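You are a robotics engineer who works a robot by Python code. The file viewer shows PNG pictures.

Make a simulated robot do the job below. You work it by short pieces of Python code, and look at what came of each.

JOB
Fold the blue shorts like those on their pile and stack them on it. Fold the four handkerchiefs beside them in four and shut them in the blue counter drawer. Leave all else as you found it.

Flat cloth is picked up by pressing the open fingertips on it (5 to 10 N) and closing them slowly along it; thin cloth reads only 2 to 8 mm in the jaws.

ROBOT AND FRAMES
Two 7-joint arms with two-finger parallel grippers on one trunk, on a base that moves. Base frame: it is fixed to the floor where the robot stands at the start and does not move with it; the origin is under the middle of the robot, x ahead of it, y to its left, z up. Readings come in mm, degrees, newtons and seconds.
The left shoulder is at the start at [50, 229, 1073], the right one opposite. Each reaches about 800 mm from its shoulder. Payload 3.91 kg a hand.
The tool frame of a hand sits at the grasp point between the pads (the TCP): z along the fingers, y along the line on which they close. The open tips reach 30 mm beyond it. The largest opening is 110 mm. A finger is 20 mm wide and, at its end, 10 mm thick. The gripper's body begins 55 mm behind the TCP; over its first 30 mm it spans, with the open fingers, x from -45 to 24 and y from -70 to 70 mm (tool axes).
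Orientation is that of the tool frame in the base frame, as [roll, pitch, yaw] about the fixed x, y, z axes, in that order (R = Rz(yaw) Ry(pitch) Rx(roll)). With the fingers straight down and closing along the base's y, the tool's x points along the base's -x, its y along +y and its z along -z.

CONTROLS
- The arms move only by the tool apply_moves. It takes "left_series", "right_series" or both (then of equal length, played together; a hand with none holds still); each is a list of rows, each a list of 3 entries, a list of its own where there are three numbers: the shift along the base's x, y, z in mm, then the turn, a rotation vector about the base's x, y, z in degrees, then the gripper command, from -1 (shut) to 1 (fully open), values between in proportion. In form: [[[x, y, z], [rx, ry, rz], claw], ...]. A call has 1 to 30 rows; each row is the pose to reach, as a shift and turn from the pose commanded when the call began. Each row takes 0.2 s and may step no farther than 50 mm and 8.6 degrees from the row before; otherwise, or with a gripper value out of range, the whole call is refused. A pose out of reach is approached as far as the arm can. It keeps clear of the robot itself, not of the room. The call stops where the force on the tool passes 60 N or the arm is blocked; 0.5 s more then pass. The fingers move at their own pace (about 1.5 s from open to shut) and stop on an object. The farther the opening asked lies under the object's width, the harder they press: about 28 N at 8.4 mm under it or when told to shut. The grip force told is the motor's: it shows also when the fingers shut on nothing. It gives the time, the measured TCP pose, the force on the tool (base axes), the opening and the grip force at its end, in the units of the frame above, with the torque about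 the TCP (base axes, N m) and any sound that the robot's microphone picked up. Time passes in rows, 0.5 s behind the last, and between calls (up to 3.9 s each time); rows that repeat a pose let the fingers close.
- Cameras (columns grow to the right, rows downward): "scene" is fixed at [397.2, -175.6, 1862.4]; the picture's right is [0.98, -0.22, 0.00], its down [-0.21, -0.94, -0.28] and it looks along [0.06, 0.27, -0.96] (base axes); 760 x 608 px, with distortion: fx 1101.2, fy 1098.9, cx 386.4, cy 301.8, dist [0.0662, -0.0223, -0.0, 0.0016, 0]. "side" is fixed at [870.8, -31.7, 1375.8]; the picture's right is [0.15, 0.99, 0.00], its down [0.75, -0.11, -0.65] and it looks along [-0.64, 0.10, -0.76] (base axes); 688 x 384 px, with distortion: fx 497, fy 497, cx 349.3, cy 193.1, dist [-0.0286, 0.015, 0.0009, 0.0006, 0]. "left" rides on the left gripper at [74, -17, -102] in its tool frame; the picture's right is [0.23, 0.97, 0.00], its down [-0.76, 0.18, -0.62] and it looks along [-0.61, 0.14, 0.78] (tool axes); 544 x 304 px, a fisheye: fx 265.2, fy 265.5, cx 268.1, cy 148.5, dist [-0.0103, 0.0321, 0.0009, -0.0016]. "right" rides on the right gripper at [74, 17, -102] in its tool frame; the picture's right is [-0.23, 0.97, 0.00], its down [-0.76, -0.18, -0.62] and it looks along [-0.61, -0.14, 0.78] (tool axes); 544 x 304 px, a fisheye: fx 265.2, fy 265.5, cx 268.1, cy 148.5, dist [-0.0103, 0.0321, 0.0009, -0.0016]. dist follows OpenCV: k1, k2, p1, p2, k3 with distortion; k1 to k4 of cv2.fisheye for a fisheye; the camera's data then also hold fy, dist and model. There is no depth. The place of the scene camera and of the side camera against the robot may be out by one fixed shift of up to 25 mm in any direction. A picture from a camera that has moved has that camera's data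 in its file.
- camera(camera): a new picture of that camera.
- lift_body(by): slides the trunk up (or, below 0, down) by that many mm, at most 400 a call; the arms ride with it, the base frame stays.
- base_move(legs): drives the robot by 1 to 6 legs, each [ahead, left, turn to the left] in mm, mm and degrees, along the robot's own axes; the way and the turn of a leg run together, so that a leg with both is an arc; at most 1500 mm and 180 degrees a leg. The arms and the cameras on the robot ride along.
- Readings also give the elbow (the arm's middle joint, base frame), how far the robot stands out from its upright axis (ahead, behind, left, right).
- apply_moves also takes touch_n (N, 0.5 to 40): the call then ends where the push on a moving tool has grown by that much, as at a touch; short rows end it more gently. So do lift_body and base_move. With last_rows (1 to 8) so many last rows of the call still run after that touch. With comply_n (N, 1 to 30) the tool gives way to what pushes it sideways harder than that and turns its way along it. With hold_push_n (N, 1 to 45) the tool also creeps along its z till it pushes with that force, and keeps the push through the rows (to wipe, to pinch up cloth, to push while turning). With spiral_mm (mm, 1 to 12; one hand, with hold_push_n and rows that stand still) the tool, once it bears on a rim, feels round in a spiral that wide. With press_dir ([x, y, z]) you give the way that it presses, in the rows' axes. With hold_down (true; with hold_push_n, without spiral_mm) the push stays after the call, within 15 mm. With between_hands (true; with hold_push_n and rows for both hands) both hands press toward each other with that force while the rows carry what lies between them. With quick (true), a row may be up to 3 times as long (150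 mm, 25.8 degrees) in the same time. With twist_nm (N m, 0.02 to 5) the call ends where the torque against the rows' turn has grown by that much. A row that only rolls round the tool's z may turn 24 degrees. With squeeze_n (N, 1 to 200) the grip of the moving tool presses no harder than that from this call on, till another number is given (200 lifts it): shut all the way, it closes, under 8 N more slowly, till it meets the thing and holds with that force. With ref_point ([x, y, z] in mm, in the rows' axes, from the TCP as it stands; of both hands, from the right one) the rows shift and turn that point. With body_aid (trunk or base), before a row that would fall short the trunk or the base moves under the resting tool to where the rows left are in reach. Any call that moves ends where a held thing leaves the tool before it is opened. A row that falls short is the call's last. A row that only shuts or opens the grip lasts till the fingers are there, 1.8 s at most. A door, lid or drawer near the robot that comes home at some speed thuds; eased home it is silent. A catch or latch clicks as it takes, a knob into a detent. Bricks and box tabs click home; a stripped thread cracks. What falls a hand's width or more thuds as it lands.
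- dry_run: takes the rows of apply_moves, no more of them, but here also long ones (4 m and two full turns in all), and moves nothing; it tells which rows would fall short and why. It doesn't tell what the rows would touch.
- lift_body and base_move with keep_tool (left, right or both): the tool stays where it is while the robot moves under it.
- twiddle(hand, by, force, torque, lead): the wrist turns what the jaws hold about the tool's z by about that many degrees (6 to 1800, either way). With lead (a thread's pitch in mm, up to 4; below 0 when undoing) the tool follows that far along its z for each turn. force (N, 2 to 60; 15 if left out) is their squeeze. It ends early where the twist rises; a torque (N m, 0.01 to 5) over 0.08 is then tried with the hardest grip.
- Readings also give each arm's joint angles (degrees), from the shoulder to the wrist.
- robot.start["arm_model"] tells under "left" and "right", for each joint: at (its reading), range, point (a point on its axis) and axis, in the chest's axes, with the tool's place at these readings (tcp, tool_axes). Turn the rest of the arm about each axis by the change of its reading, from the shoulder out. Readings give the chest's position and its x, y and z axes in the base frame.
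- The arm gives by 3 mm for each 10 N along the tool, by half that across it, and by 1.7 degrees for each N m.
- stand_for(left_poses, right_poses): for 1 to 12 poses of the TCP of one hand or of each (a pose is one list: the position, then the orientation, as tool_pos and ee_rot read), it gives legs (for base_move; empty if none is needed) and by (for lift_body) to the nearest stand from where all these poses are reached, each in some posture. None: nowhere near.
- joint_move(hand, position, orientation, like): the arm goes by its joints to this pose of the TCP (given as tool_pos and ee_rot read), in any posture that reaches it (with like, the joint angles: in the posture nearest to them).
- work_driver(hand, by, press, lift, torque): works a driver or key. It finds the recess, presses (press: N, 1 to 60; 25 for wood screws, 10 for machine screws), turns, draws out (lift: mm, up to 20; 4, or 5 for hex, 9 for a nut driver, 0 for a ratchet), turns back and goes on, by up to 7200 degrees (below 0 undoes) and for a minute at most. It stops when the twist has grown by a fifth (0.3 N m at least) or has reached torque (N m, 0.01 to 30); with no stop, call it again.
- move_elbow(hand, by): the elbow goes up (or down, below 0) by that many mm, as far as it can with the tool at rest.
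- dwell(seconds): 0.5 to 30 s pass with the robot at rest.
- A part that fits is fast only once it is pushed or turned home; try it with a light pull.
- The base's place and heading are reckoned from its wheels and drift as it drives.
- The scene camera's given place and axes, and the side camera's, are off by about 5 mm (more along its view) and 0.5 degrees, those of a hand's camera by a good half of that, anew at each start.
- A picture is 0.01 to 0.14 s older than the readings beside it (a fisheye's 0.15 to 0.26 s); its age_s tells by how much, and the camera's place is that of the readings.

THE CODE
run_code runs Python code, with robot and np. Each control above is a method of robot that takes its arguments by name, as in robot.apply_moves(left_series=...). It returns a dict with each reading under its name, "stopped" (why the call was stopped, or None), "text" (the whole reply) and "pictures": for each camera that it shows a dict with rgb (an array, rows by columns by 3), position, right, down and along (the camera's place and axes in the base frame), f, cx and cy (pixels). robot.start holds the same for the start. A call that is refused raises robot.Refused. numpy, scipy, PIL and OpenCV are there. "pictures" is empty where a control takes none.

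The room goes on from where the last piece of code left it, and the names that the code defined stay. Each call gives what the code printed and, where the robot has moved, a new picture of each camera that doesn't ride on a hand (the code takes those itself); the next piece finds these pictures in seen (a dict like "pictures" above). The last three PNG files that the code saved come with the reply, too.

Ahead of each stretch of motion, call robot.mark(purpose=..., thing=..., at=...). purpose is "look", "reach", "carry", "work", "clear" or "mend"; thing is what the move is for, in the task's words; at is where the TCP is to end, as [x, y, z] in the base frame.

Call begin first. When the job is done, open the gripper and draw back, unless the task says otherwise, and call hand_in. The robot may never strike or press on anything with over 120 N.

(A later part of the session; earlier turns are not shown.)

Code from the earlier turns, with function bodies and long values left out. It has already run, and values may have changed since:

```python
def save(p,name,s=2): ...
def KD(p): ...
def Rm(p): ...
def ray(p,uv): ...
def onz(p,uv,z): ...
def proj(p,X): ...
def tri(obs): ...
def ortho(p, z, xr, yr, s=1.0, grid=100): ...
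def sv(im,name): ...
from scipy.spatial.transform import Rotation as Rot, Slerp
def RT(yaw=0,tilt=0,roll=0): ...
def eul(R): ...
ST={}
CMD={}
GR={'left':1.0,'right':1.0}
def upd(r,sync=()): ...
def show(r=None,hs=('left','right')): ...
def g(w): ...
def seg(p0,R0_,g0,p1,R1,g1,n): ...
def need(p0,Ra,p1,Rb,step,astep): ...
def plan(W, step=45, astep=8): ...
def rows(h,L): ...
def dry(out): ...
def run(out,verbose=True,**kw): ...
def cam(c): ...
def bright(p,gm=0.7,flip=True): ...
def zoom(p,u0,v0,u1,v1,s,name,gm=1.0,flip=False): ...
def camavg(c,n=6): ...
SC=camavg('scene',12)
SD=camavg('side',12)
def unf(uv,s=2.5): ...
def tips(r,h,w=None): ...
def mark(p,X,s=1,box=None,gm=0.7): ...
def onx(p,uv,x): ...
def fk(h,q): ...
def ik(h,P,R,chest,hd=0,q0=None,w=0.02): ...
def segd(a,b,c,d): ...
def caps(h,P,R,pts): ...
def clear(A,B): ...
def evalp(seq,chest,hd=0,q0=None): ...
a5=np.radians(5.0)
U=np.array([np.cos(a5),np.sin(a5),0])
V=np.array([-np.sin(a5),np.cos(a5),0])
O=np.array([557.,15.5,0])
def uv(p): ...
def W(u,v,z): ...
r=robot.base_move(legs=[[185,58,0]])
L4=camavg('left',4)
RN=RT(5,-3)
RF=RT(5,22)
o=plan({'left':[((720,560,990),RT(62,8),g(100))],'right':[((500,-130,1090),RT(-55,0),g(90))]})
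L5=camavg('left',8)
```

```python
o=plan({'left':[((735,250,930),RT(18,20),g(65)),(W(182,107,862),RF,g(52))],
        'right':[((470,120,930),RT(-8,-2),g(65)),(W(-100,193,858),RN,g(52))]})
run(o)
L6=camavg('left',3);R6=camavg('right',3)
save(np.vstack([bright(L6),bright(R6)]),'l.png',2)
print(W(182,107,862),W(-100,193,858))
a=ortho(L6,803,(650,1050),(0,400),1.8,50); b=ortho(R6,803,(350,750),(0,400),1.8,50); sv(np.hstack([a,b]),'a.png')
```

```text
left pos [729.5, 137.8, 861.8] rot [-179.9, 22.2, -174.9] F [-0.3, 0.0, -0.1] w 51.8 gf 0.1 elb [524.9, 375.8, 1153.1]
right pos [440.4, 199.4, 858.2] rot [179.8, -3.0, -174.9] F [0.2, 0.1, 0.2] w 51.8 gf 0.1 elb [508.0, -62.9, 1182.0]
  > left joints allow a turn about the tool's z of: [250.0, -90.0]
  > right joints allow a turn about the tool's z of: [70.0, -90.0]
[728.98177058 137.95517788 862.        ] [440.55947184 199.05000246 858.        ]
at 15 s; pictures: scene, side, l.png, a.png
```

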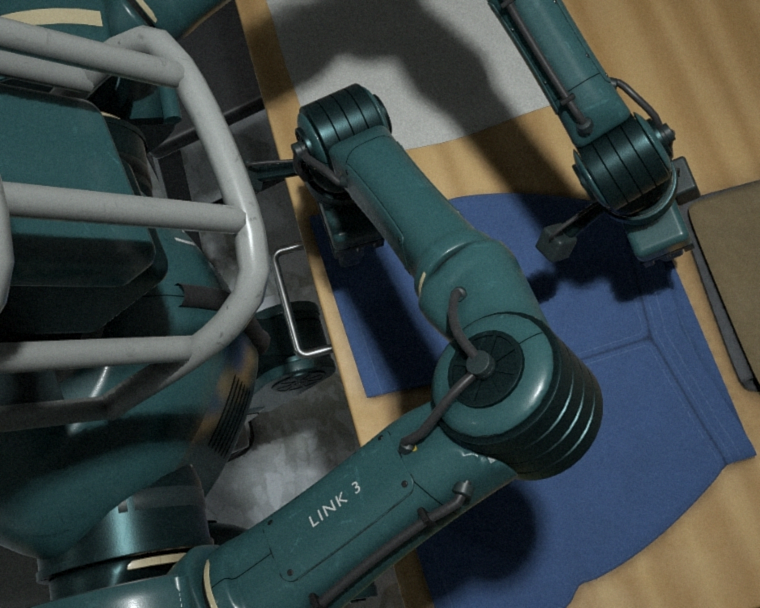

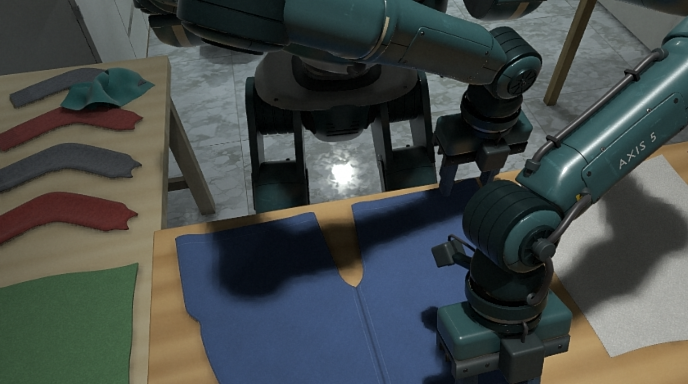

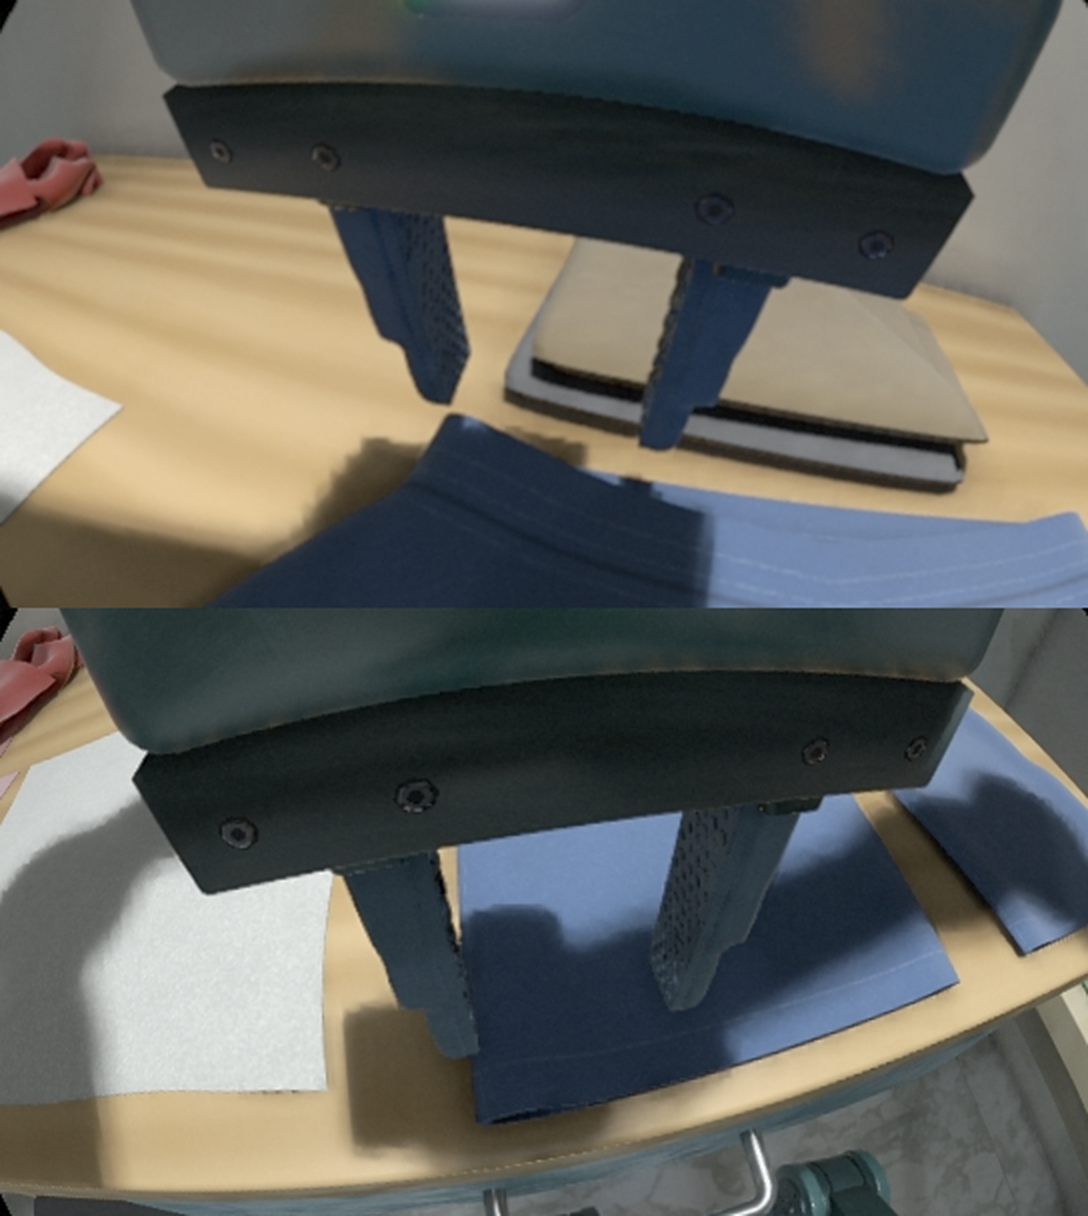

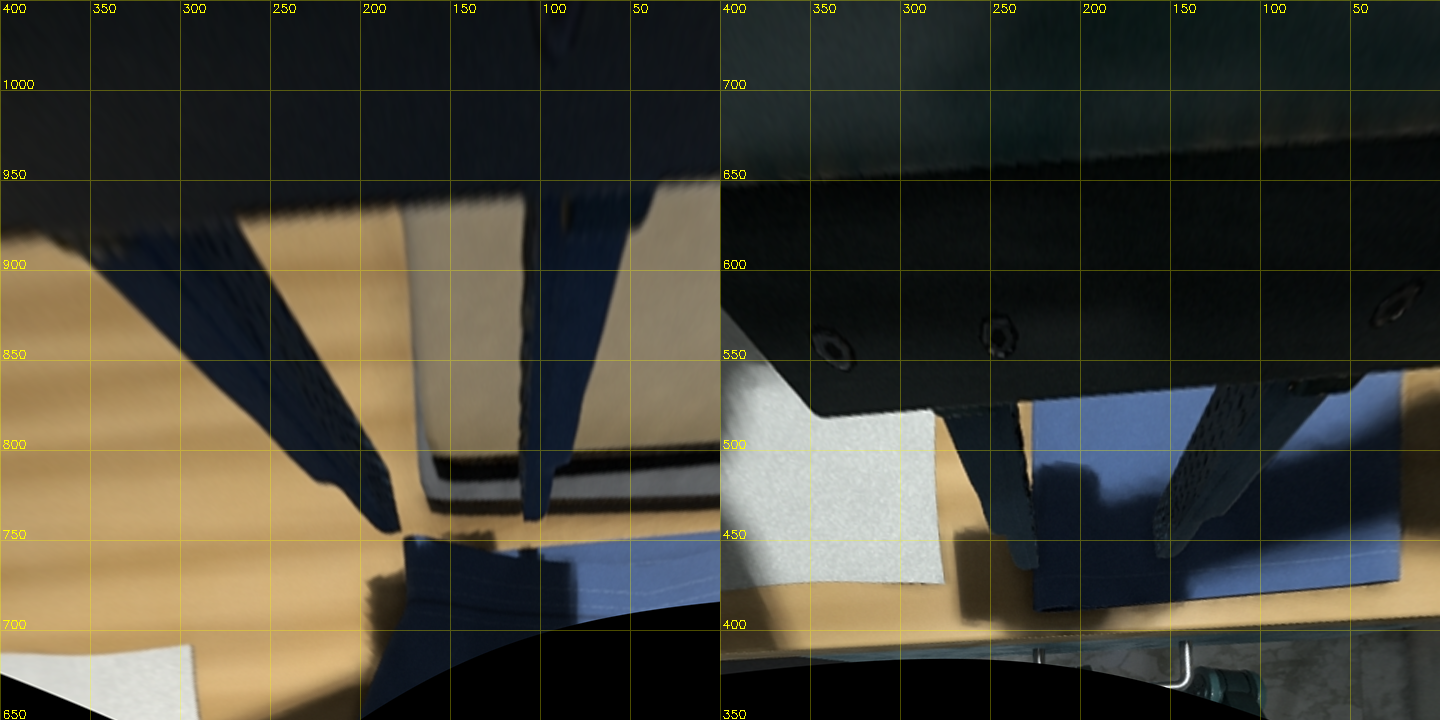

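```python
o=plan({'left':[(W(180,105,845),None,None)],'right':[(W(-100,190,843),None,None)]},step=10)
run(o,verbose=False)
def hold(hs,n): return {h:[(CMD[h][0],CMD[h][1],GR[h])]*n for h in hs}
r=run(hold(('left','right'),6),hold_push_n=7,press_dir=[0,0,-1])
print(r['clock'],r['left_moment'],r['right_moment'])
```

```text
left pos [727.5, 135.2, 831.2] rot [-179.9, 22.4, -174.9] F [-0.2, 1.0, 6.1] w 51.8 gf 0.4 elb [531.2, 371.1, 1135.0]
right pos [441.2, 196.5, 835.2] rot [179.9, -2.8, -175.1] F [0.0, -0.4, 7.8] w 51.8 gf 0.0 elb [511.0, -59.0, 1171.0]
  > left joints allow a turn about the tool's z of: [250.0, -90.0]
  > right joints allow a turn about the tool's z of: [60.0, -90.0]
16.9 [0.11, 0.03, 0.0] [-0.14, -0.08, -0.01]
at 17 s; pictures: scene, side
```

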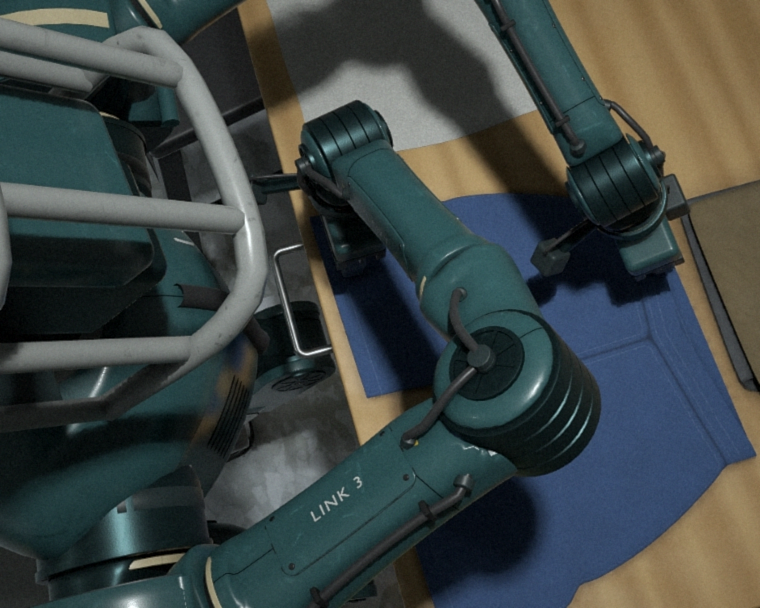

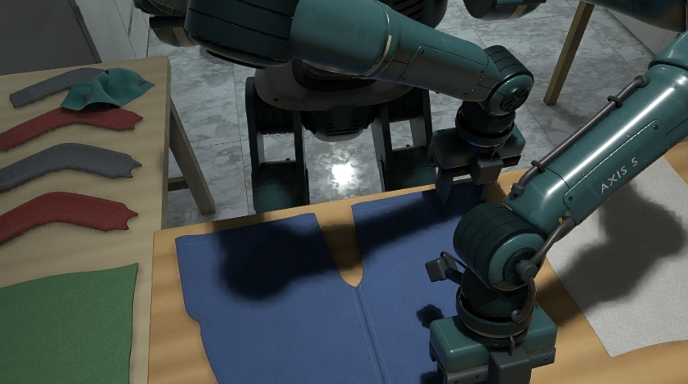

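```python
def sync(hs):
    for h in hs:
        F=np.array(ST[h+'_force']); CMD[h]=(np.array(ST[h+'_tool_pos'])-np.array([0.15,0.15,0.3])*F*(np.linalg.norm(F)>2),CMD[h][1])
def pinch(S,n=8,F=7,extra=3):
    # S: {hand: shift vector during the closing}
    o={}
    for h in S:
        w0=(GR[h]+1)*55; p,R=CMD[h]; L=[]
        for i in range(1,n+1):
            t=i/n; L.append((p+np.array(S[h],float)*t,R,g(w0*(1-t))))
        o[h]=L+[L[-1]]*extra
    r=run(o,hold_push_n=F,press_dir=[0,0,-1]); sync(tuple(S)); return r
def hands(name='l.png',hs=('left','right'),s=2,gm=0.7):
    ps={h:camavg(h,2) for h in hs}; save(np.vstack([bright(ps[h],gm) for h in hs]),name,s); return ps
sync(('left','right'))
robot.mark(purpose='work',thing='the blue shorts',at=list(W(180,82,832)))
pinch({'left':-V*22,'right':-V*22})
H=hands()
```

```text
left pos [728.7, 114.4, 831.1] rot [-179.8, 22.2, -174.9] F [-1.2, 1.9, 7.1] w 8.7 gf 8.5 elb [536.0, 353.9, 1131.2]
right pos [443.1, 175.3, 835.3] rot [179.6, -2.6, -175.2] F [0.5, 2.0, 6.9] w 8.4 gf 28.1 elb [515.2, -76.9, 1177.0]
  > left joints allow a turn about the tool's z of: [250.0, -90.0]
  > right joints allow a turn about the tool's z of: [90.0, -90.0]
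at 19 s; pictures: scene, side, l.png
```

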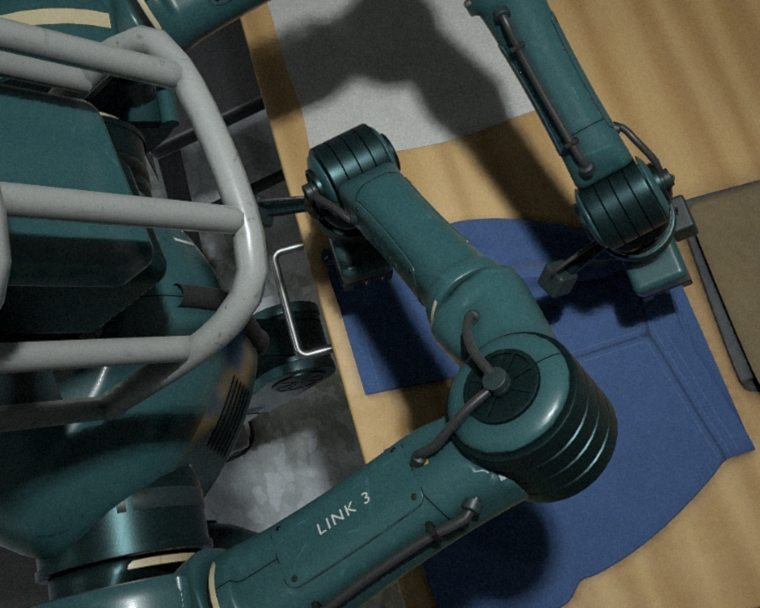

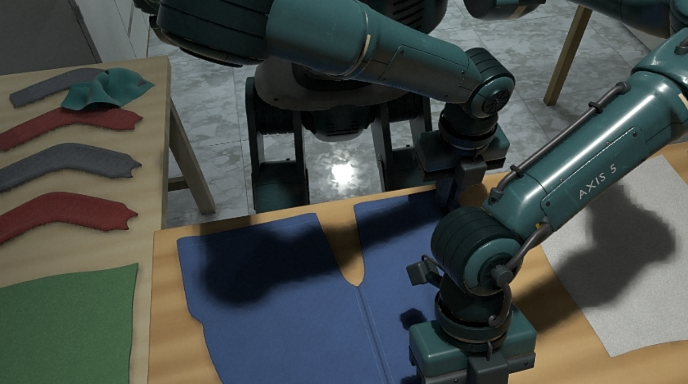

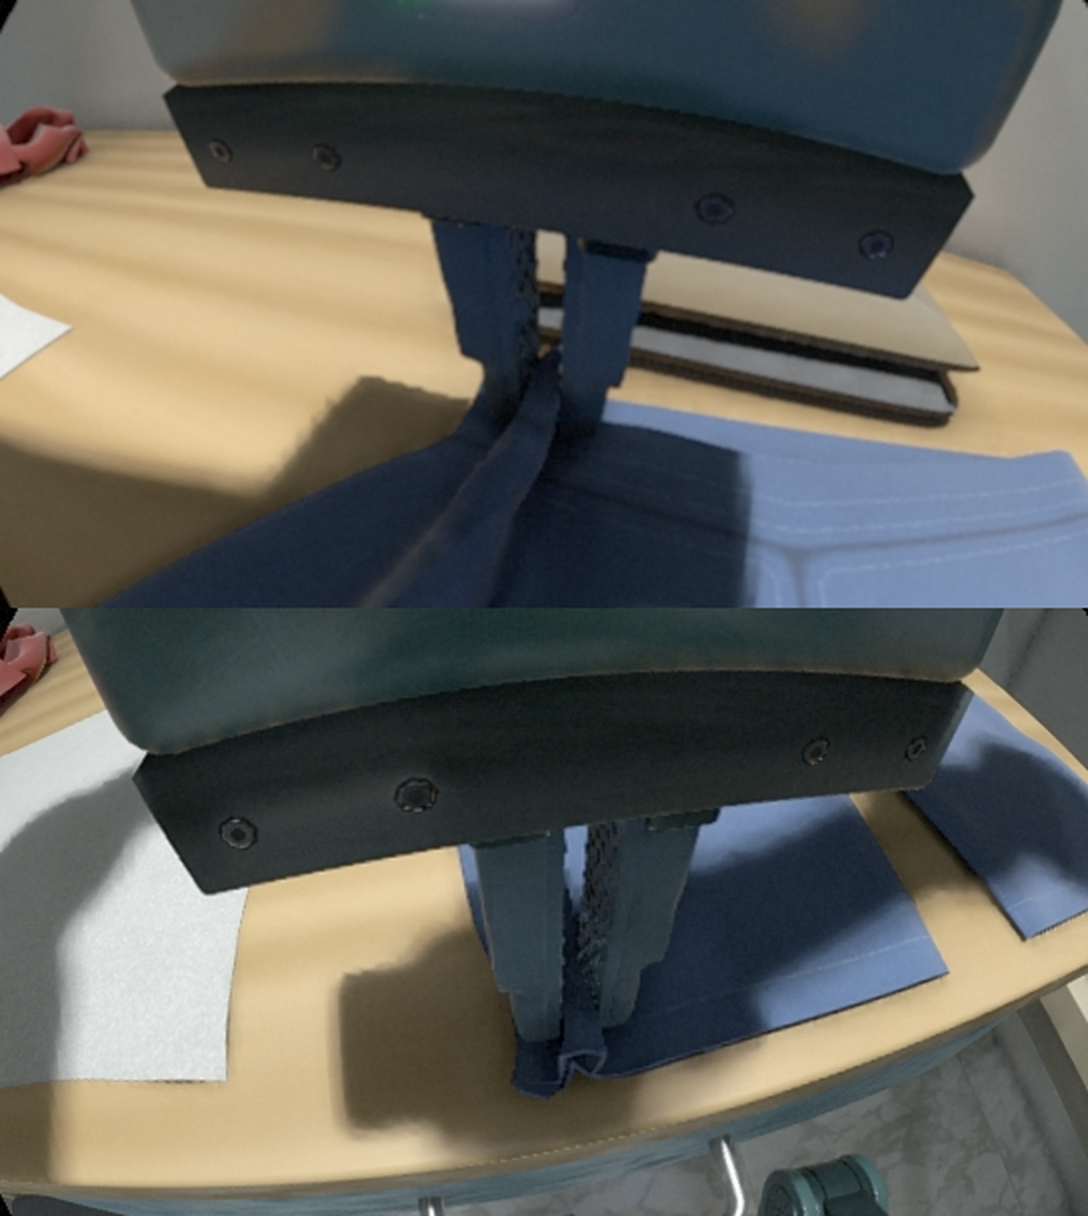

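```python
def tipof(h): return CMD[h][0]+CMD[h][1].apply([0,0,30])
def tcp(tip,R): return np.array(tip,float)-R.apply([0,0,30])
def arc(h,tip1,R1,H,ts):
    t0=tipof(h);Ra=CMD[h][1];dv=(R1*Ra.inv()).as_rotvec();L=[]
    for t in ts:
        s=(1-np.cos(np.pi*t))/2; tip=t0+(np.array(tip1)-t0)*s+np.array([0,0,H*np.sin(np.pi*t)]); R=Rot.from_rotvec(dv*t)*Ra
        L.append((tcp(tip,R),R,GR[h]))
    return L
print(uv(tipof('left')),uv(tipof('right')),tipof('left'),tipof('right'))
ts=np.arange(1,19)/18
uL=uv(tipof('left'))[0]; uR=uv(tipof('right'))[0]
AL=arc('left',W(uL,-66,815),RT(5,28,12),66,ts); AR=arc('right',W(uR,-151,823),RT(5,-3,32),135,ts)
dry({'left':AL,'right':AR})
robot.mark(purpose='work',thing='the blue shorts',at=list(AR[-1][0]))
run({'left':AL[:9],'right':AR[:9]})
H=hands()
```

```text
(np.float64(191.1), np.float64(83.3)) (np.float64(-101.2), np.float64(168.8)) [740.07543307 115.09447348 801.15448436] [441.46089594 174.86315863 803.27111396]
every row is in reach
left pos [734.1, 36.8, 899.4] rot [174.3, 25.1, -175.0] F [-0.6, 0.0, 0.1] w 8.4 gf 7.7 elb [537.0, 272.1, 1159.1]
right pos [457.3, 7.1, 976.2] rot [163.9, -3.1, -174.7] F [0.7, 0.2, -0.5] w 8.1 gf 27.8 elb [460.2, -341.2, 1207.0]
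  > left joints allow a turn about the tool's z of: [250.0, -90.0]
  > right joints allow a turn about the tool's z of: [330.0, -80.0]
at 22 s; pictures: scene, side, l.png
```

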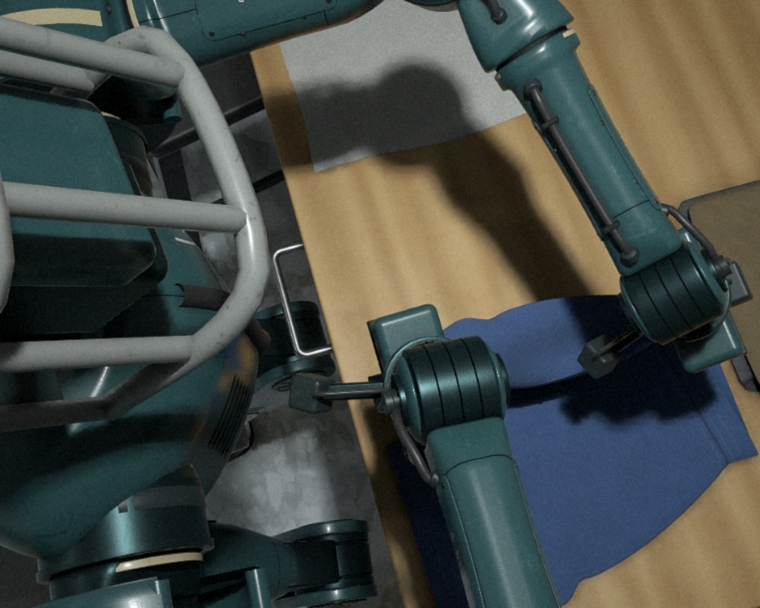

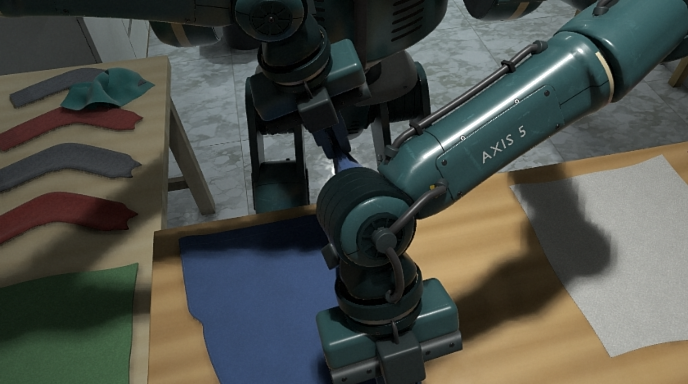

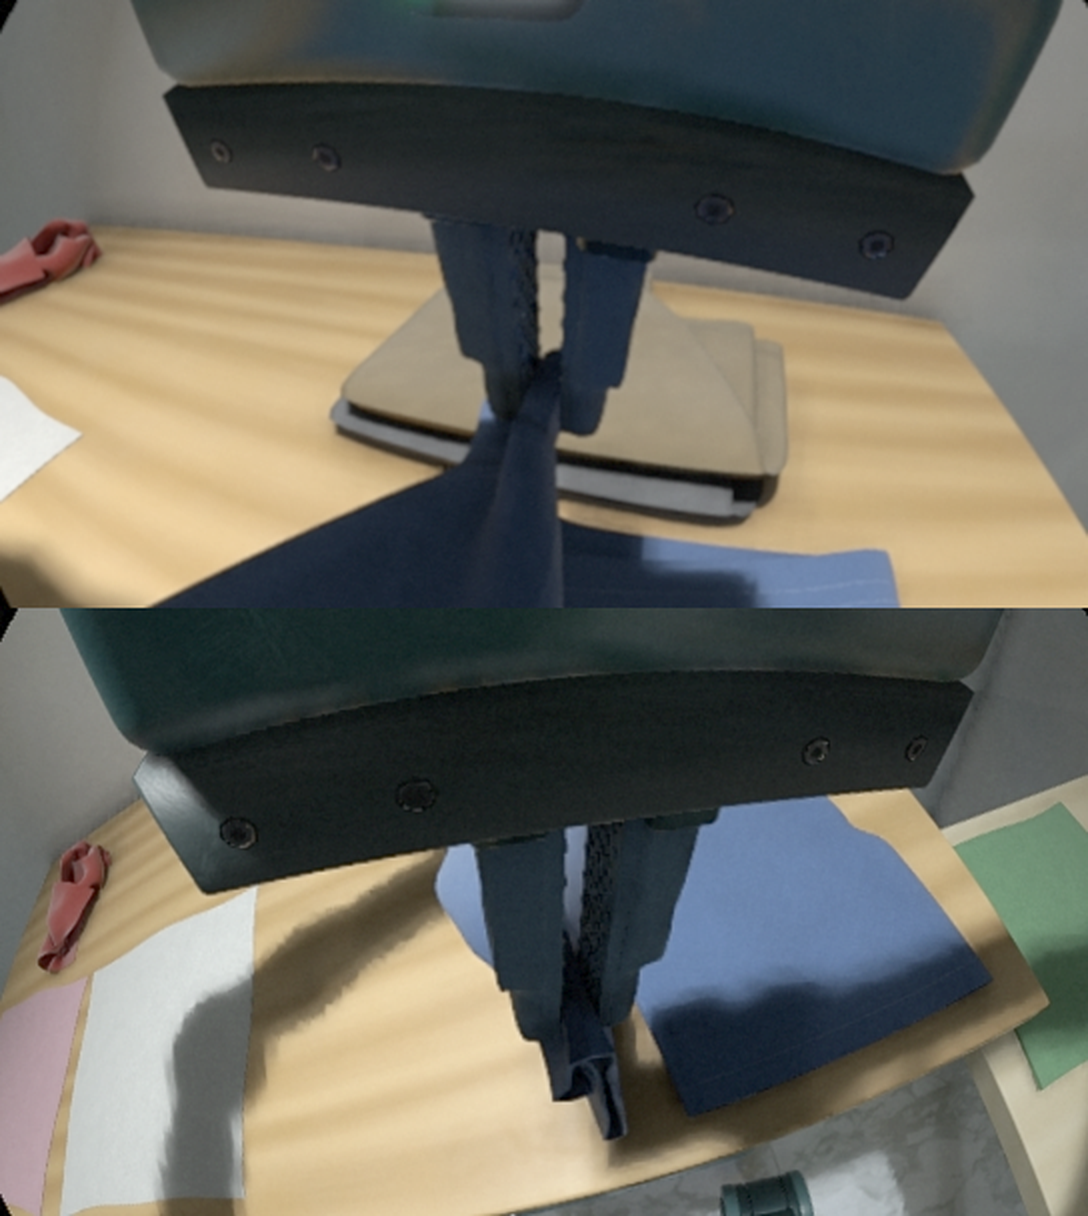

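```python
run({'left':AL[9:],'right':AR[9:]})
H=hands()
SC2=camavg('scene',3);SD2=camavg('side',3)
sv(np.hstack([ortho(SC2,817,(380,860),(-260,140),1.7,50),ortho(SD2,819,(380,860),(-253,147),1.7,50)]),'a.png')
```

```text
left pos [739.9, -41.9, 840.0] rot [168.1, 28.2, -175.1] F [-0.6, -0.6, 1.3] w 8.7 gf 8.5 elb [525.0, 168.8, 1086.9]
right pos [471.6, -160.6, 847.7] rot [148.0, -2.7, -175.0] F [1.1, -0.1, 0.0] w 8.1 gf 27.6 elb [290.8, -477.1, 1075.0]
  > left joints allow a turn about the tool's z of: [250.0, -90.0]
  > right joints allow a turn about the tool's z of: [310.0, -30.0]
at 25 s; pictures: scene, side, l.png, a.png
```

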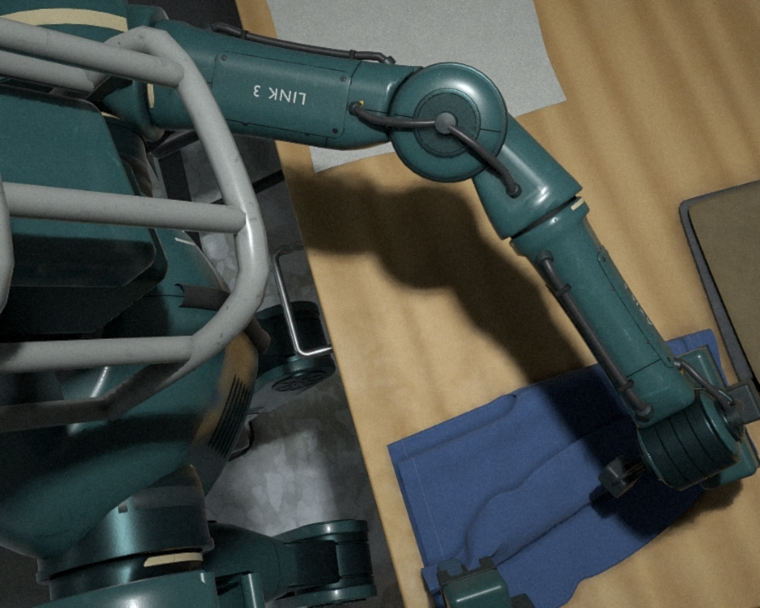

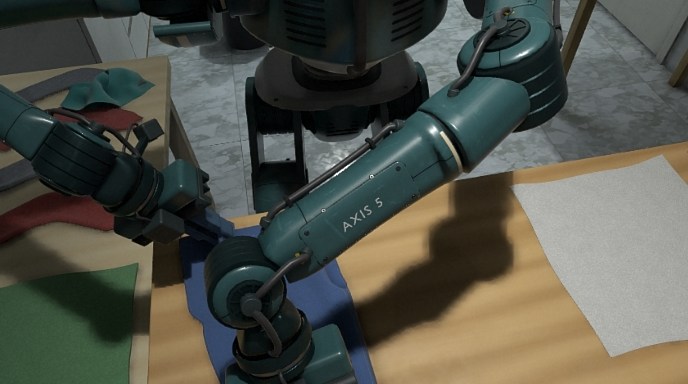

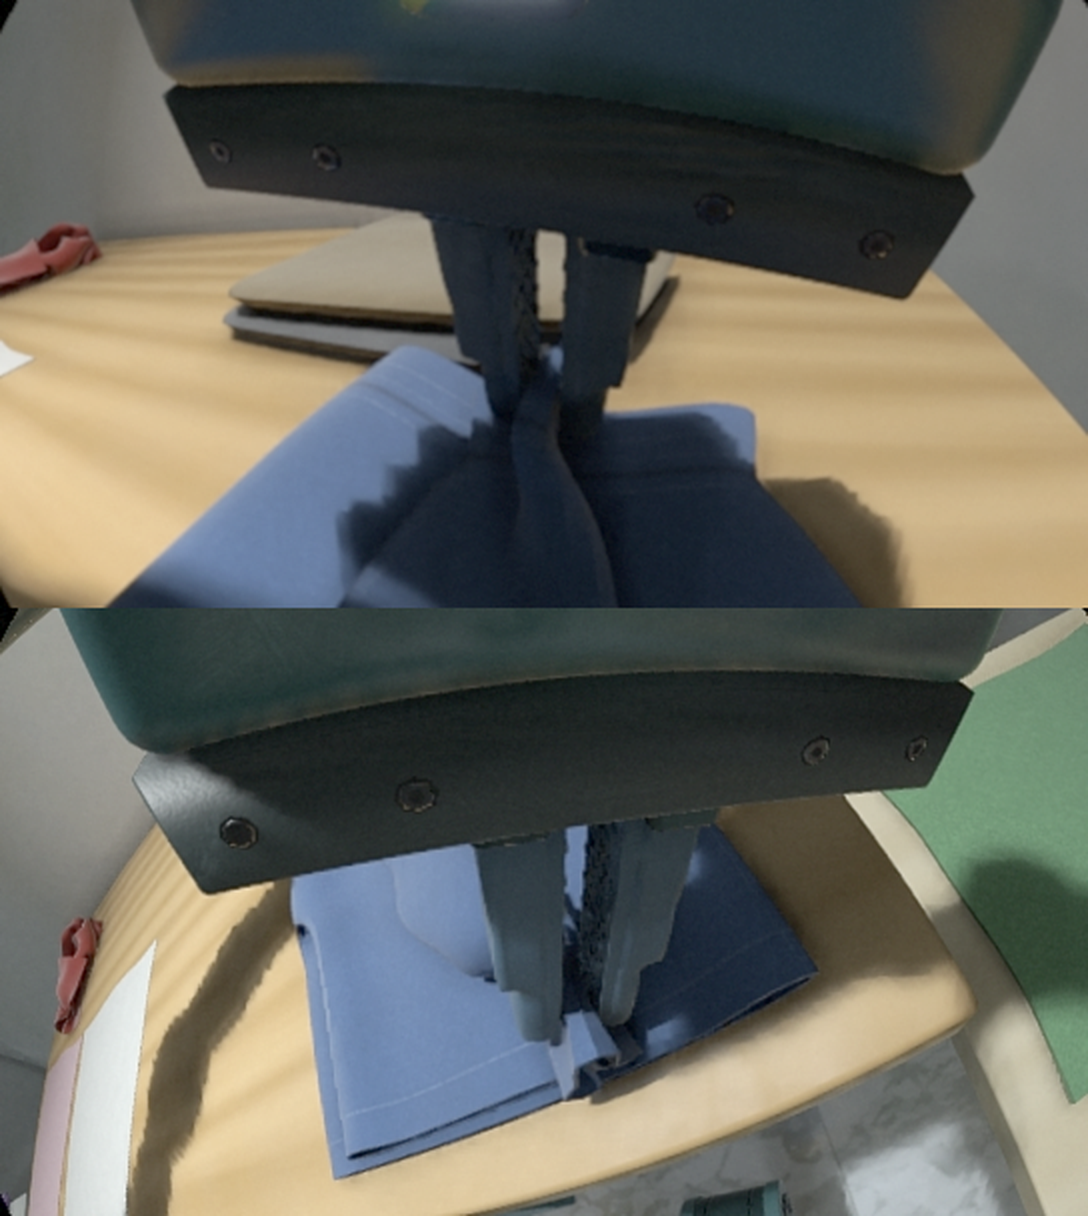

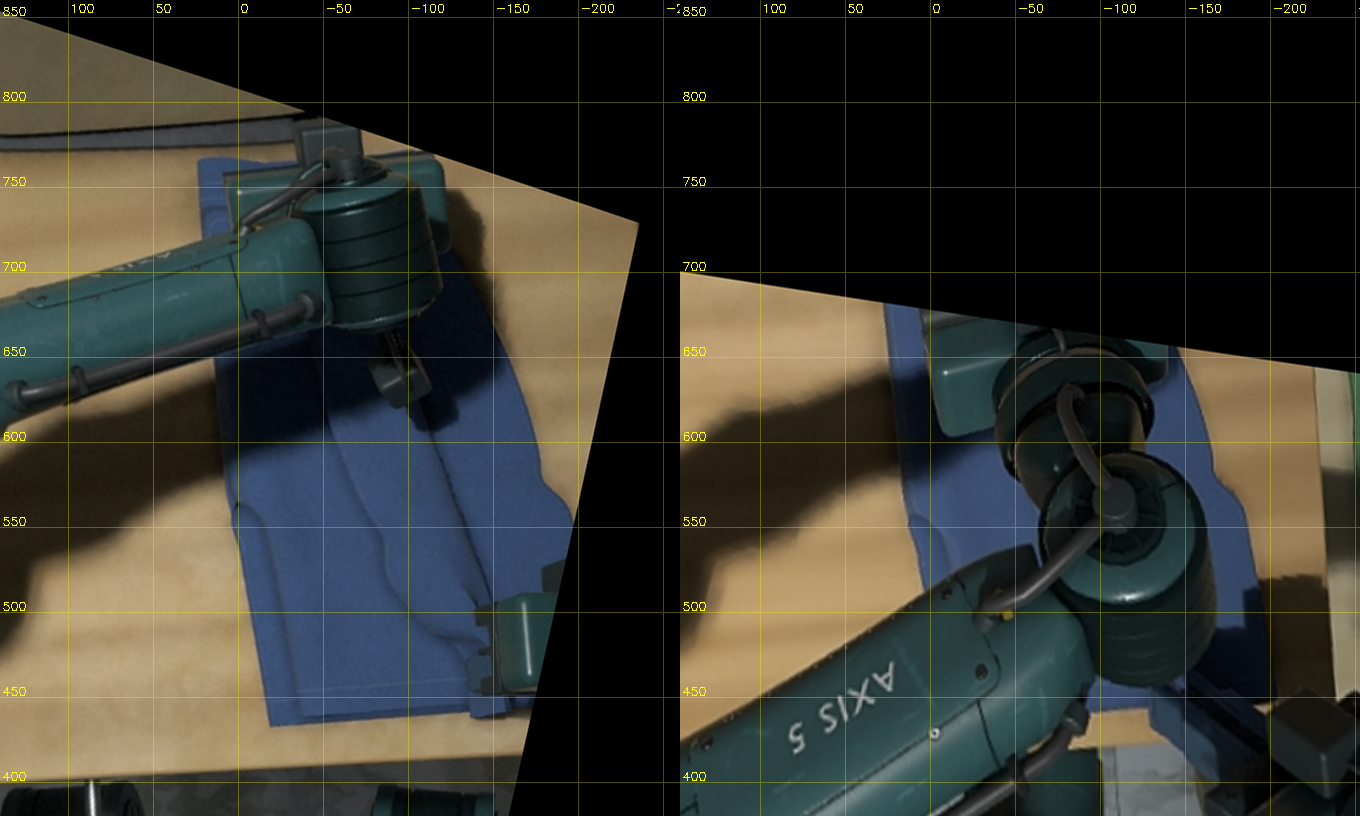

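```python
robot.mark(purpose='clear',thing='the blue shorts',at=list(CMD['right'][0]+[0,-10,12]))
o={}
for h,dz in (('left',10),('right',12)):
    p,R=CMD[h]; o[h]=[(p+(np.array([0,0,dz])-V*8)*t,R,g(8+t*62)) for t in (0.25,0.5,0.75,1,1)]
run(o)
H=hands()
```

```text
left pos [740.6, -49.7, 849.8] rot [168.1, 28.1, -175.0] F [0.1, 0.0, -0.2] w 70.0 gf 0.1 elb [522.0, 162.0, 1088.9]
right pos [472.3, -168.7, 859.9] rot [148.1, -2.8, -175.0] F [0.6, 0.0, -0.2] w 70.0 gf 0.1 elb [281.0, -477.8, 1073.9]
  > left joints allow a turn about the tool's z of: [250.0, -90.0]
  > right joints allow a turn about the tool's z of: [310.0, -20.0]
at 26 s; pictures: scene, side, l.png
```

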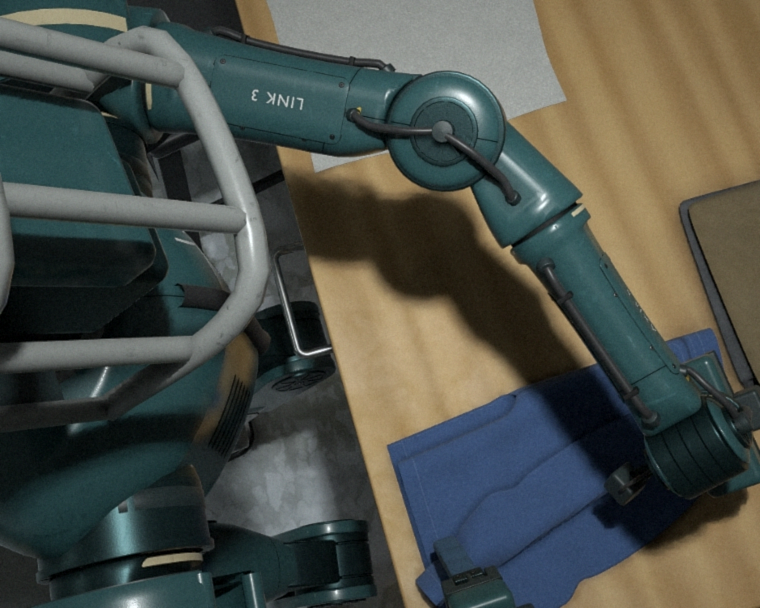

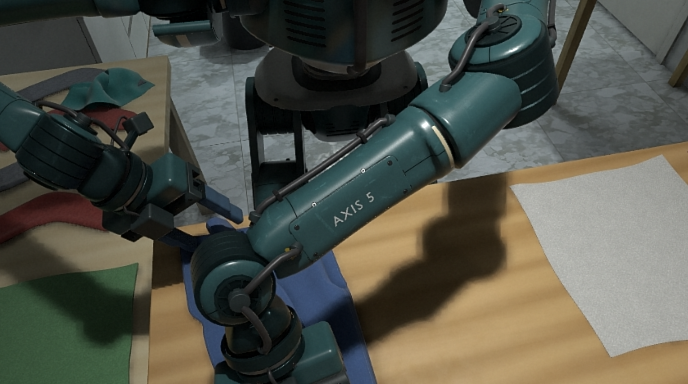

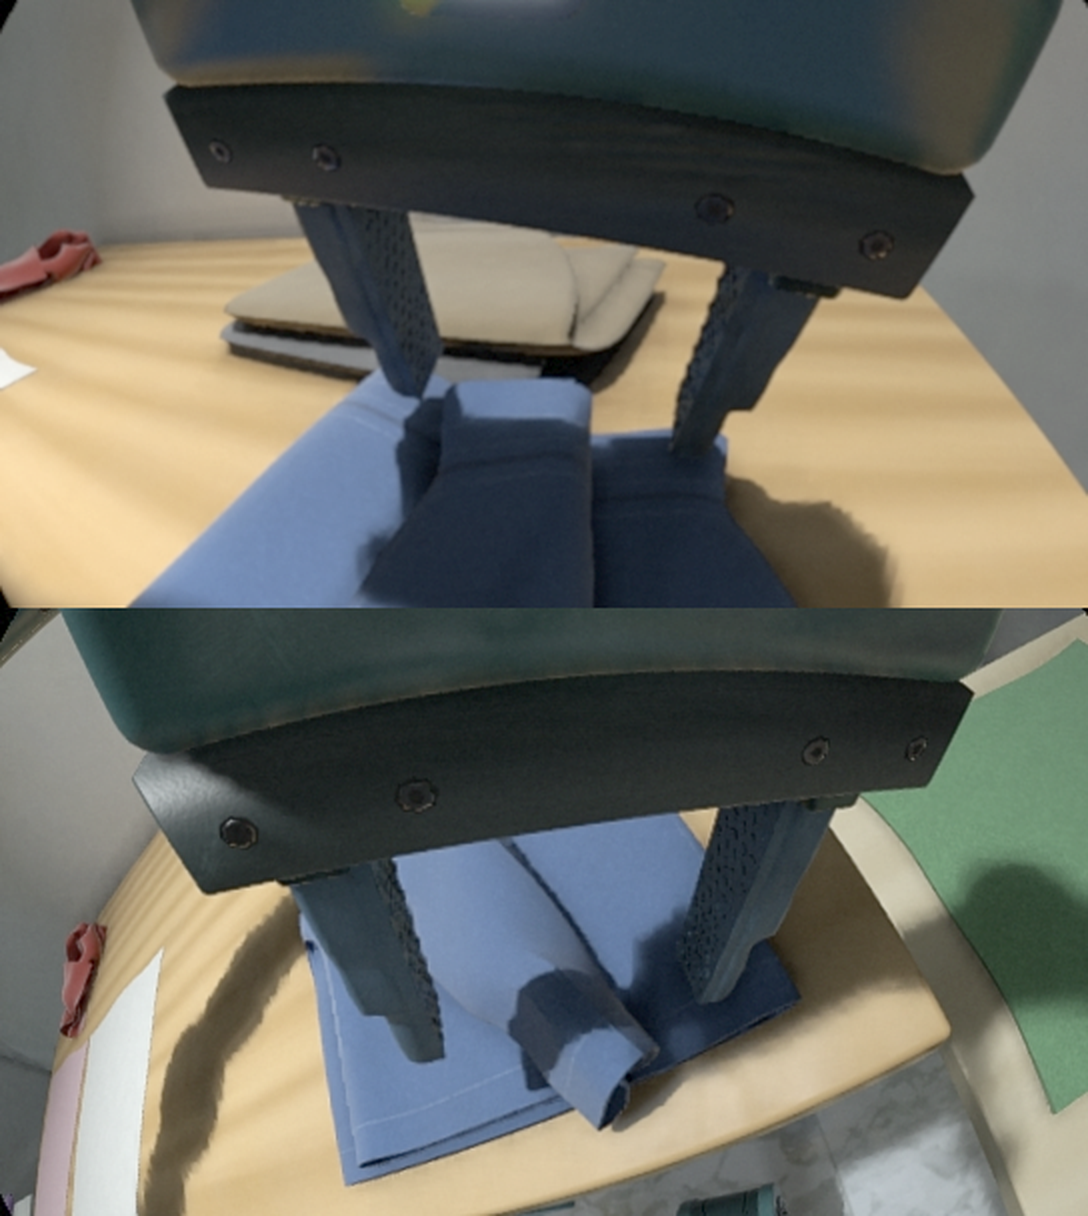

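```python
OFF={'scene':np.array([0,0,-12.]),'side':np.array([0,-7,-14.])}
def fx(c,n=3):
    p=camavg(c,n); p['position']=np.array(p['position'])+OFF[c]; return p
SC3=fx('scene',6)
print(tri([(SC3,(416.5,582)),(H['right'],unf((603,1128-608),2))]))
print(tri([(SC3,(398,462)),(H['right'],unf((362,1166-608),2))]),tri([(SC3,(388,446)),(H['right'],unf((346,1184-608),2))]))
a=ortho(SC3,808,(400,800),(-230,70),2,50); b=ortho(H['left'],812,(600,800),(-230,70),2,50); c=ortho(H['right'],812,(400,600),(-230,70),2,50)
sv((255*(np.hstack([a,np.vstack([b,c])])/255.)**0.7).astype(np.uint8),'a.png')
zoom(SC3,380,380,680,608,4,'b.png',0.6)
```

```text
(array([ 433. , -148.1,  808.4]), [1.5, 1.5])
(array([441. , -37.5, 808.2]), [1.2, 1.2]) (array([435.3, -19.9, 803.4]), [1.2, 1.2])
at 26 s; pictures: a.png, b.png
```

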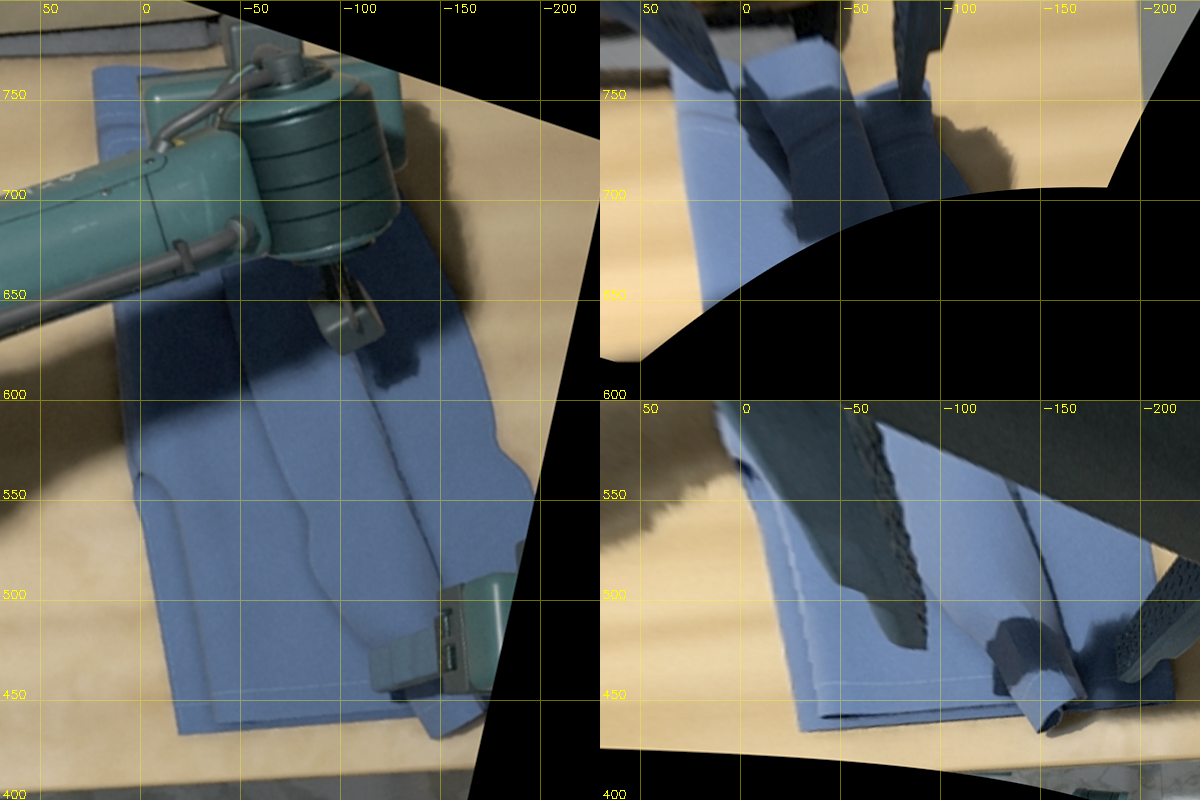

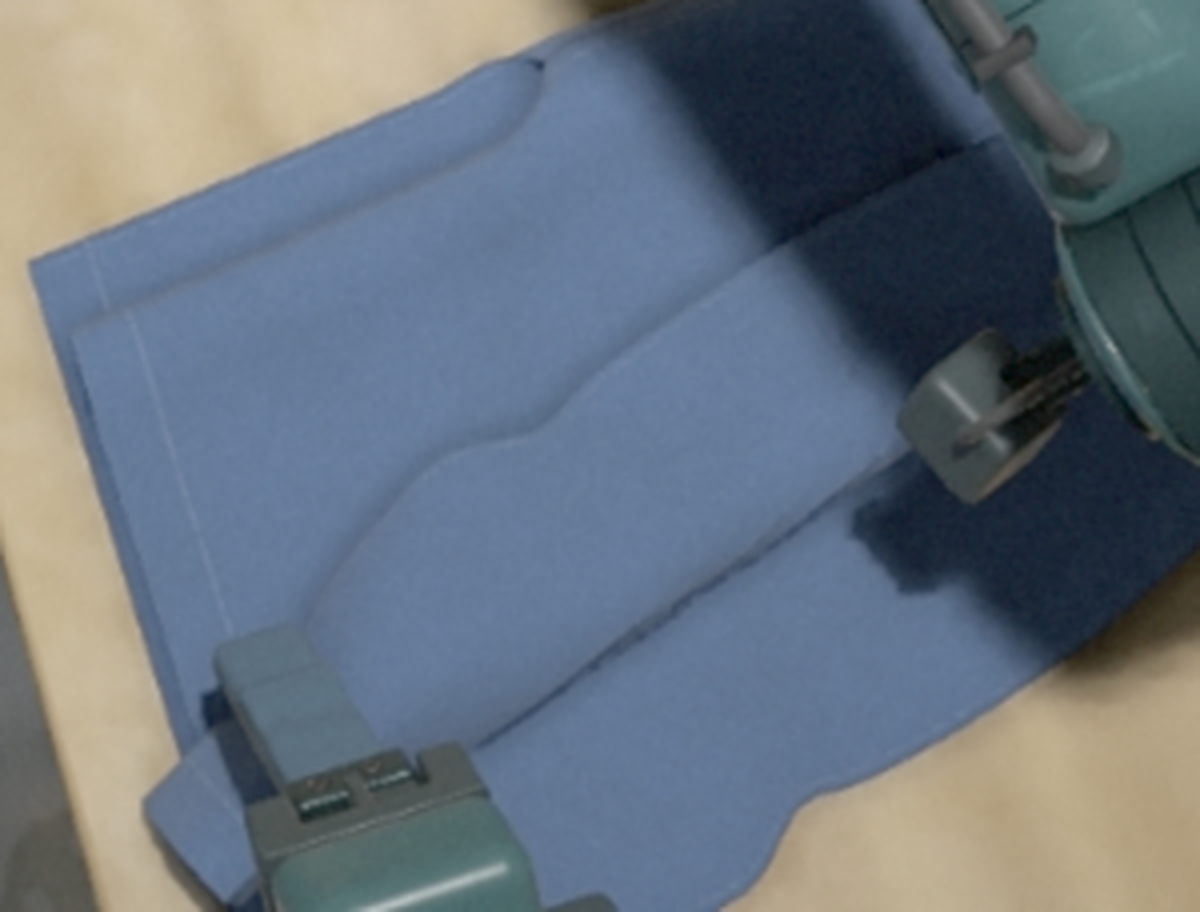

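```python
robot.mark(purpose='mend',thing='the blue shorts',at=[570,-45,841])
RS=RT(-70,0)
o=plan({'left':[((738,-35,905),RT(5,27,8),g(70)),((715,150,950),RT(0,20,0),g(70)),((700,200,960),RT(0,20,0),g(70))],
        'right':[((480,-165,900),RT(-5,-2,22),g(72)),((555,-65,880),RT(-62,0,0),g(74)),((570,-45,850),RS,g(74))]})
run(o)
o=plan({'right':[((570,-45,832),None,None)]},step=2)
r=run(o,touch_n=1.5)
H=hands(hs=('right',),s=2.5)
```

```text
left pos [699.7, 199.7, 958.5] rot [180.0, 20.1, 179.9] F [-0.1, -0.2, 0.0] w 70.0 gf 0.0 elb [481.9, 458.1, 1163.9]
right pos [569.4, -46.4, 849.0] rot [-180.0, -0.1, 109.8] F [-0.2, -0.1, 0.1] w 72.8 gf 0.0 elb [501.0, -320.9, 1141.0]
  > left joints allow a turn about the tool's z of: [230.0, -100.0]
  > right joints allow a turn about the tool's z of: [210.0, -140.0]
STOPPED stopped in row 8 (right hand): the force on the tool changed by as much as was asked; the commanded pose now lies on the row's line, as far along as the tool got
right pos [569.3, -45.7, 837.9] rot [179.9, -0.1, 109.9] F [-0.5, -0.2, 1.7] w 72.8 gf 0.0 elb [504.1, -319.0, 1134.9]
  > right joints allow a turn about the tool's z of: [200.0, -140.0]
  > stopped in row 8 (right hand): the force on the tool changed by as much as was asked; the commanded pose now lies on the row's line, as far along as the tool got
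at 31 s; pictures: scene, side, l.png
```

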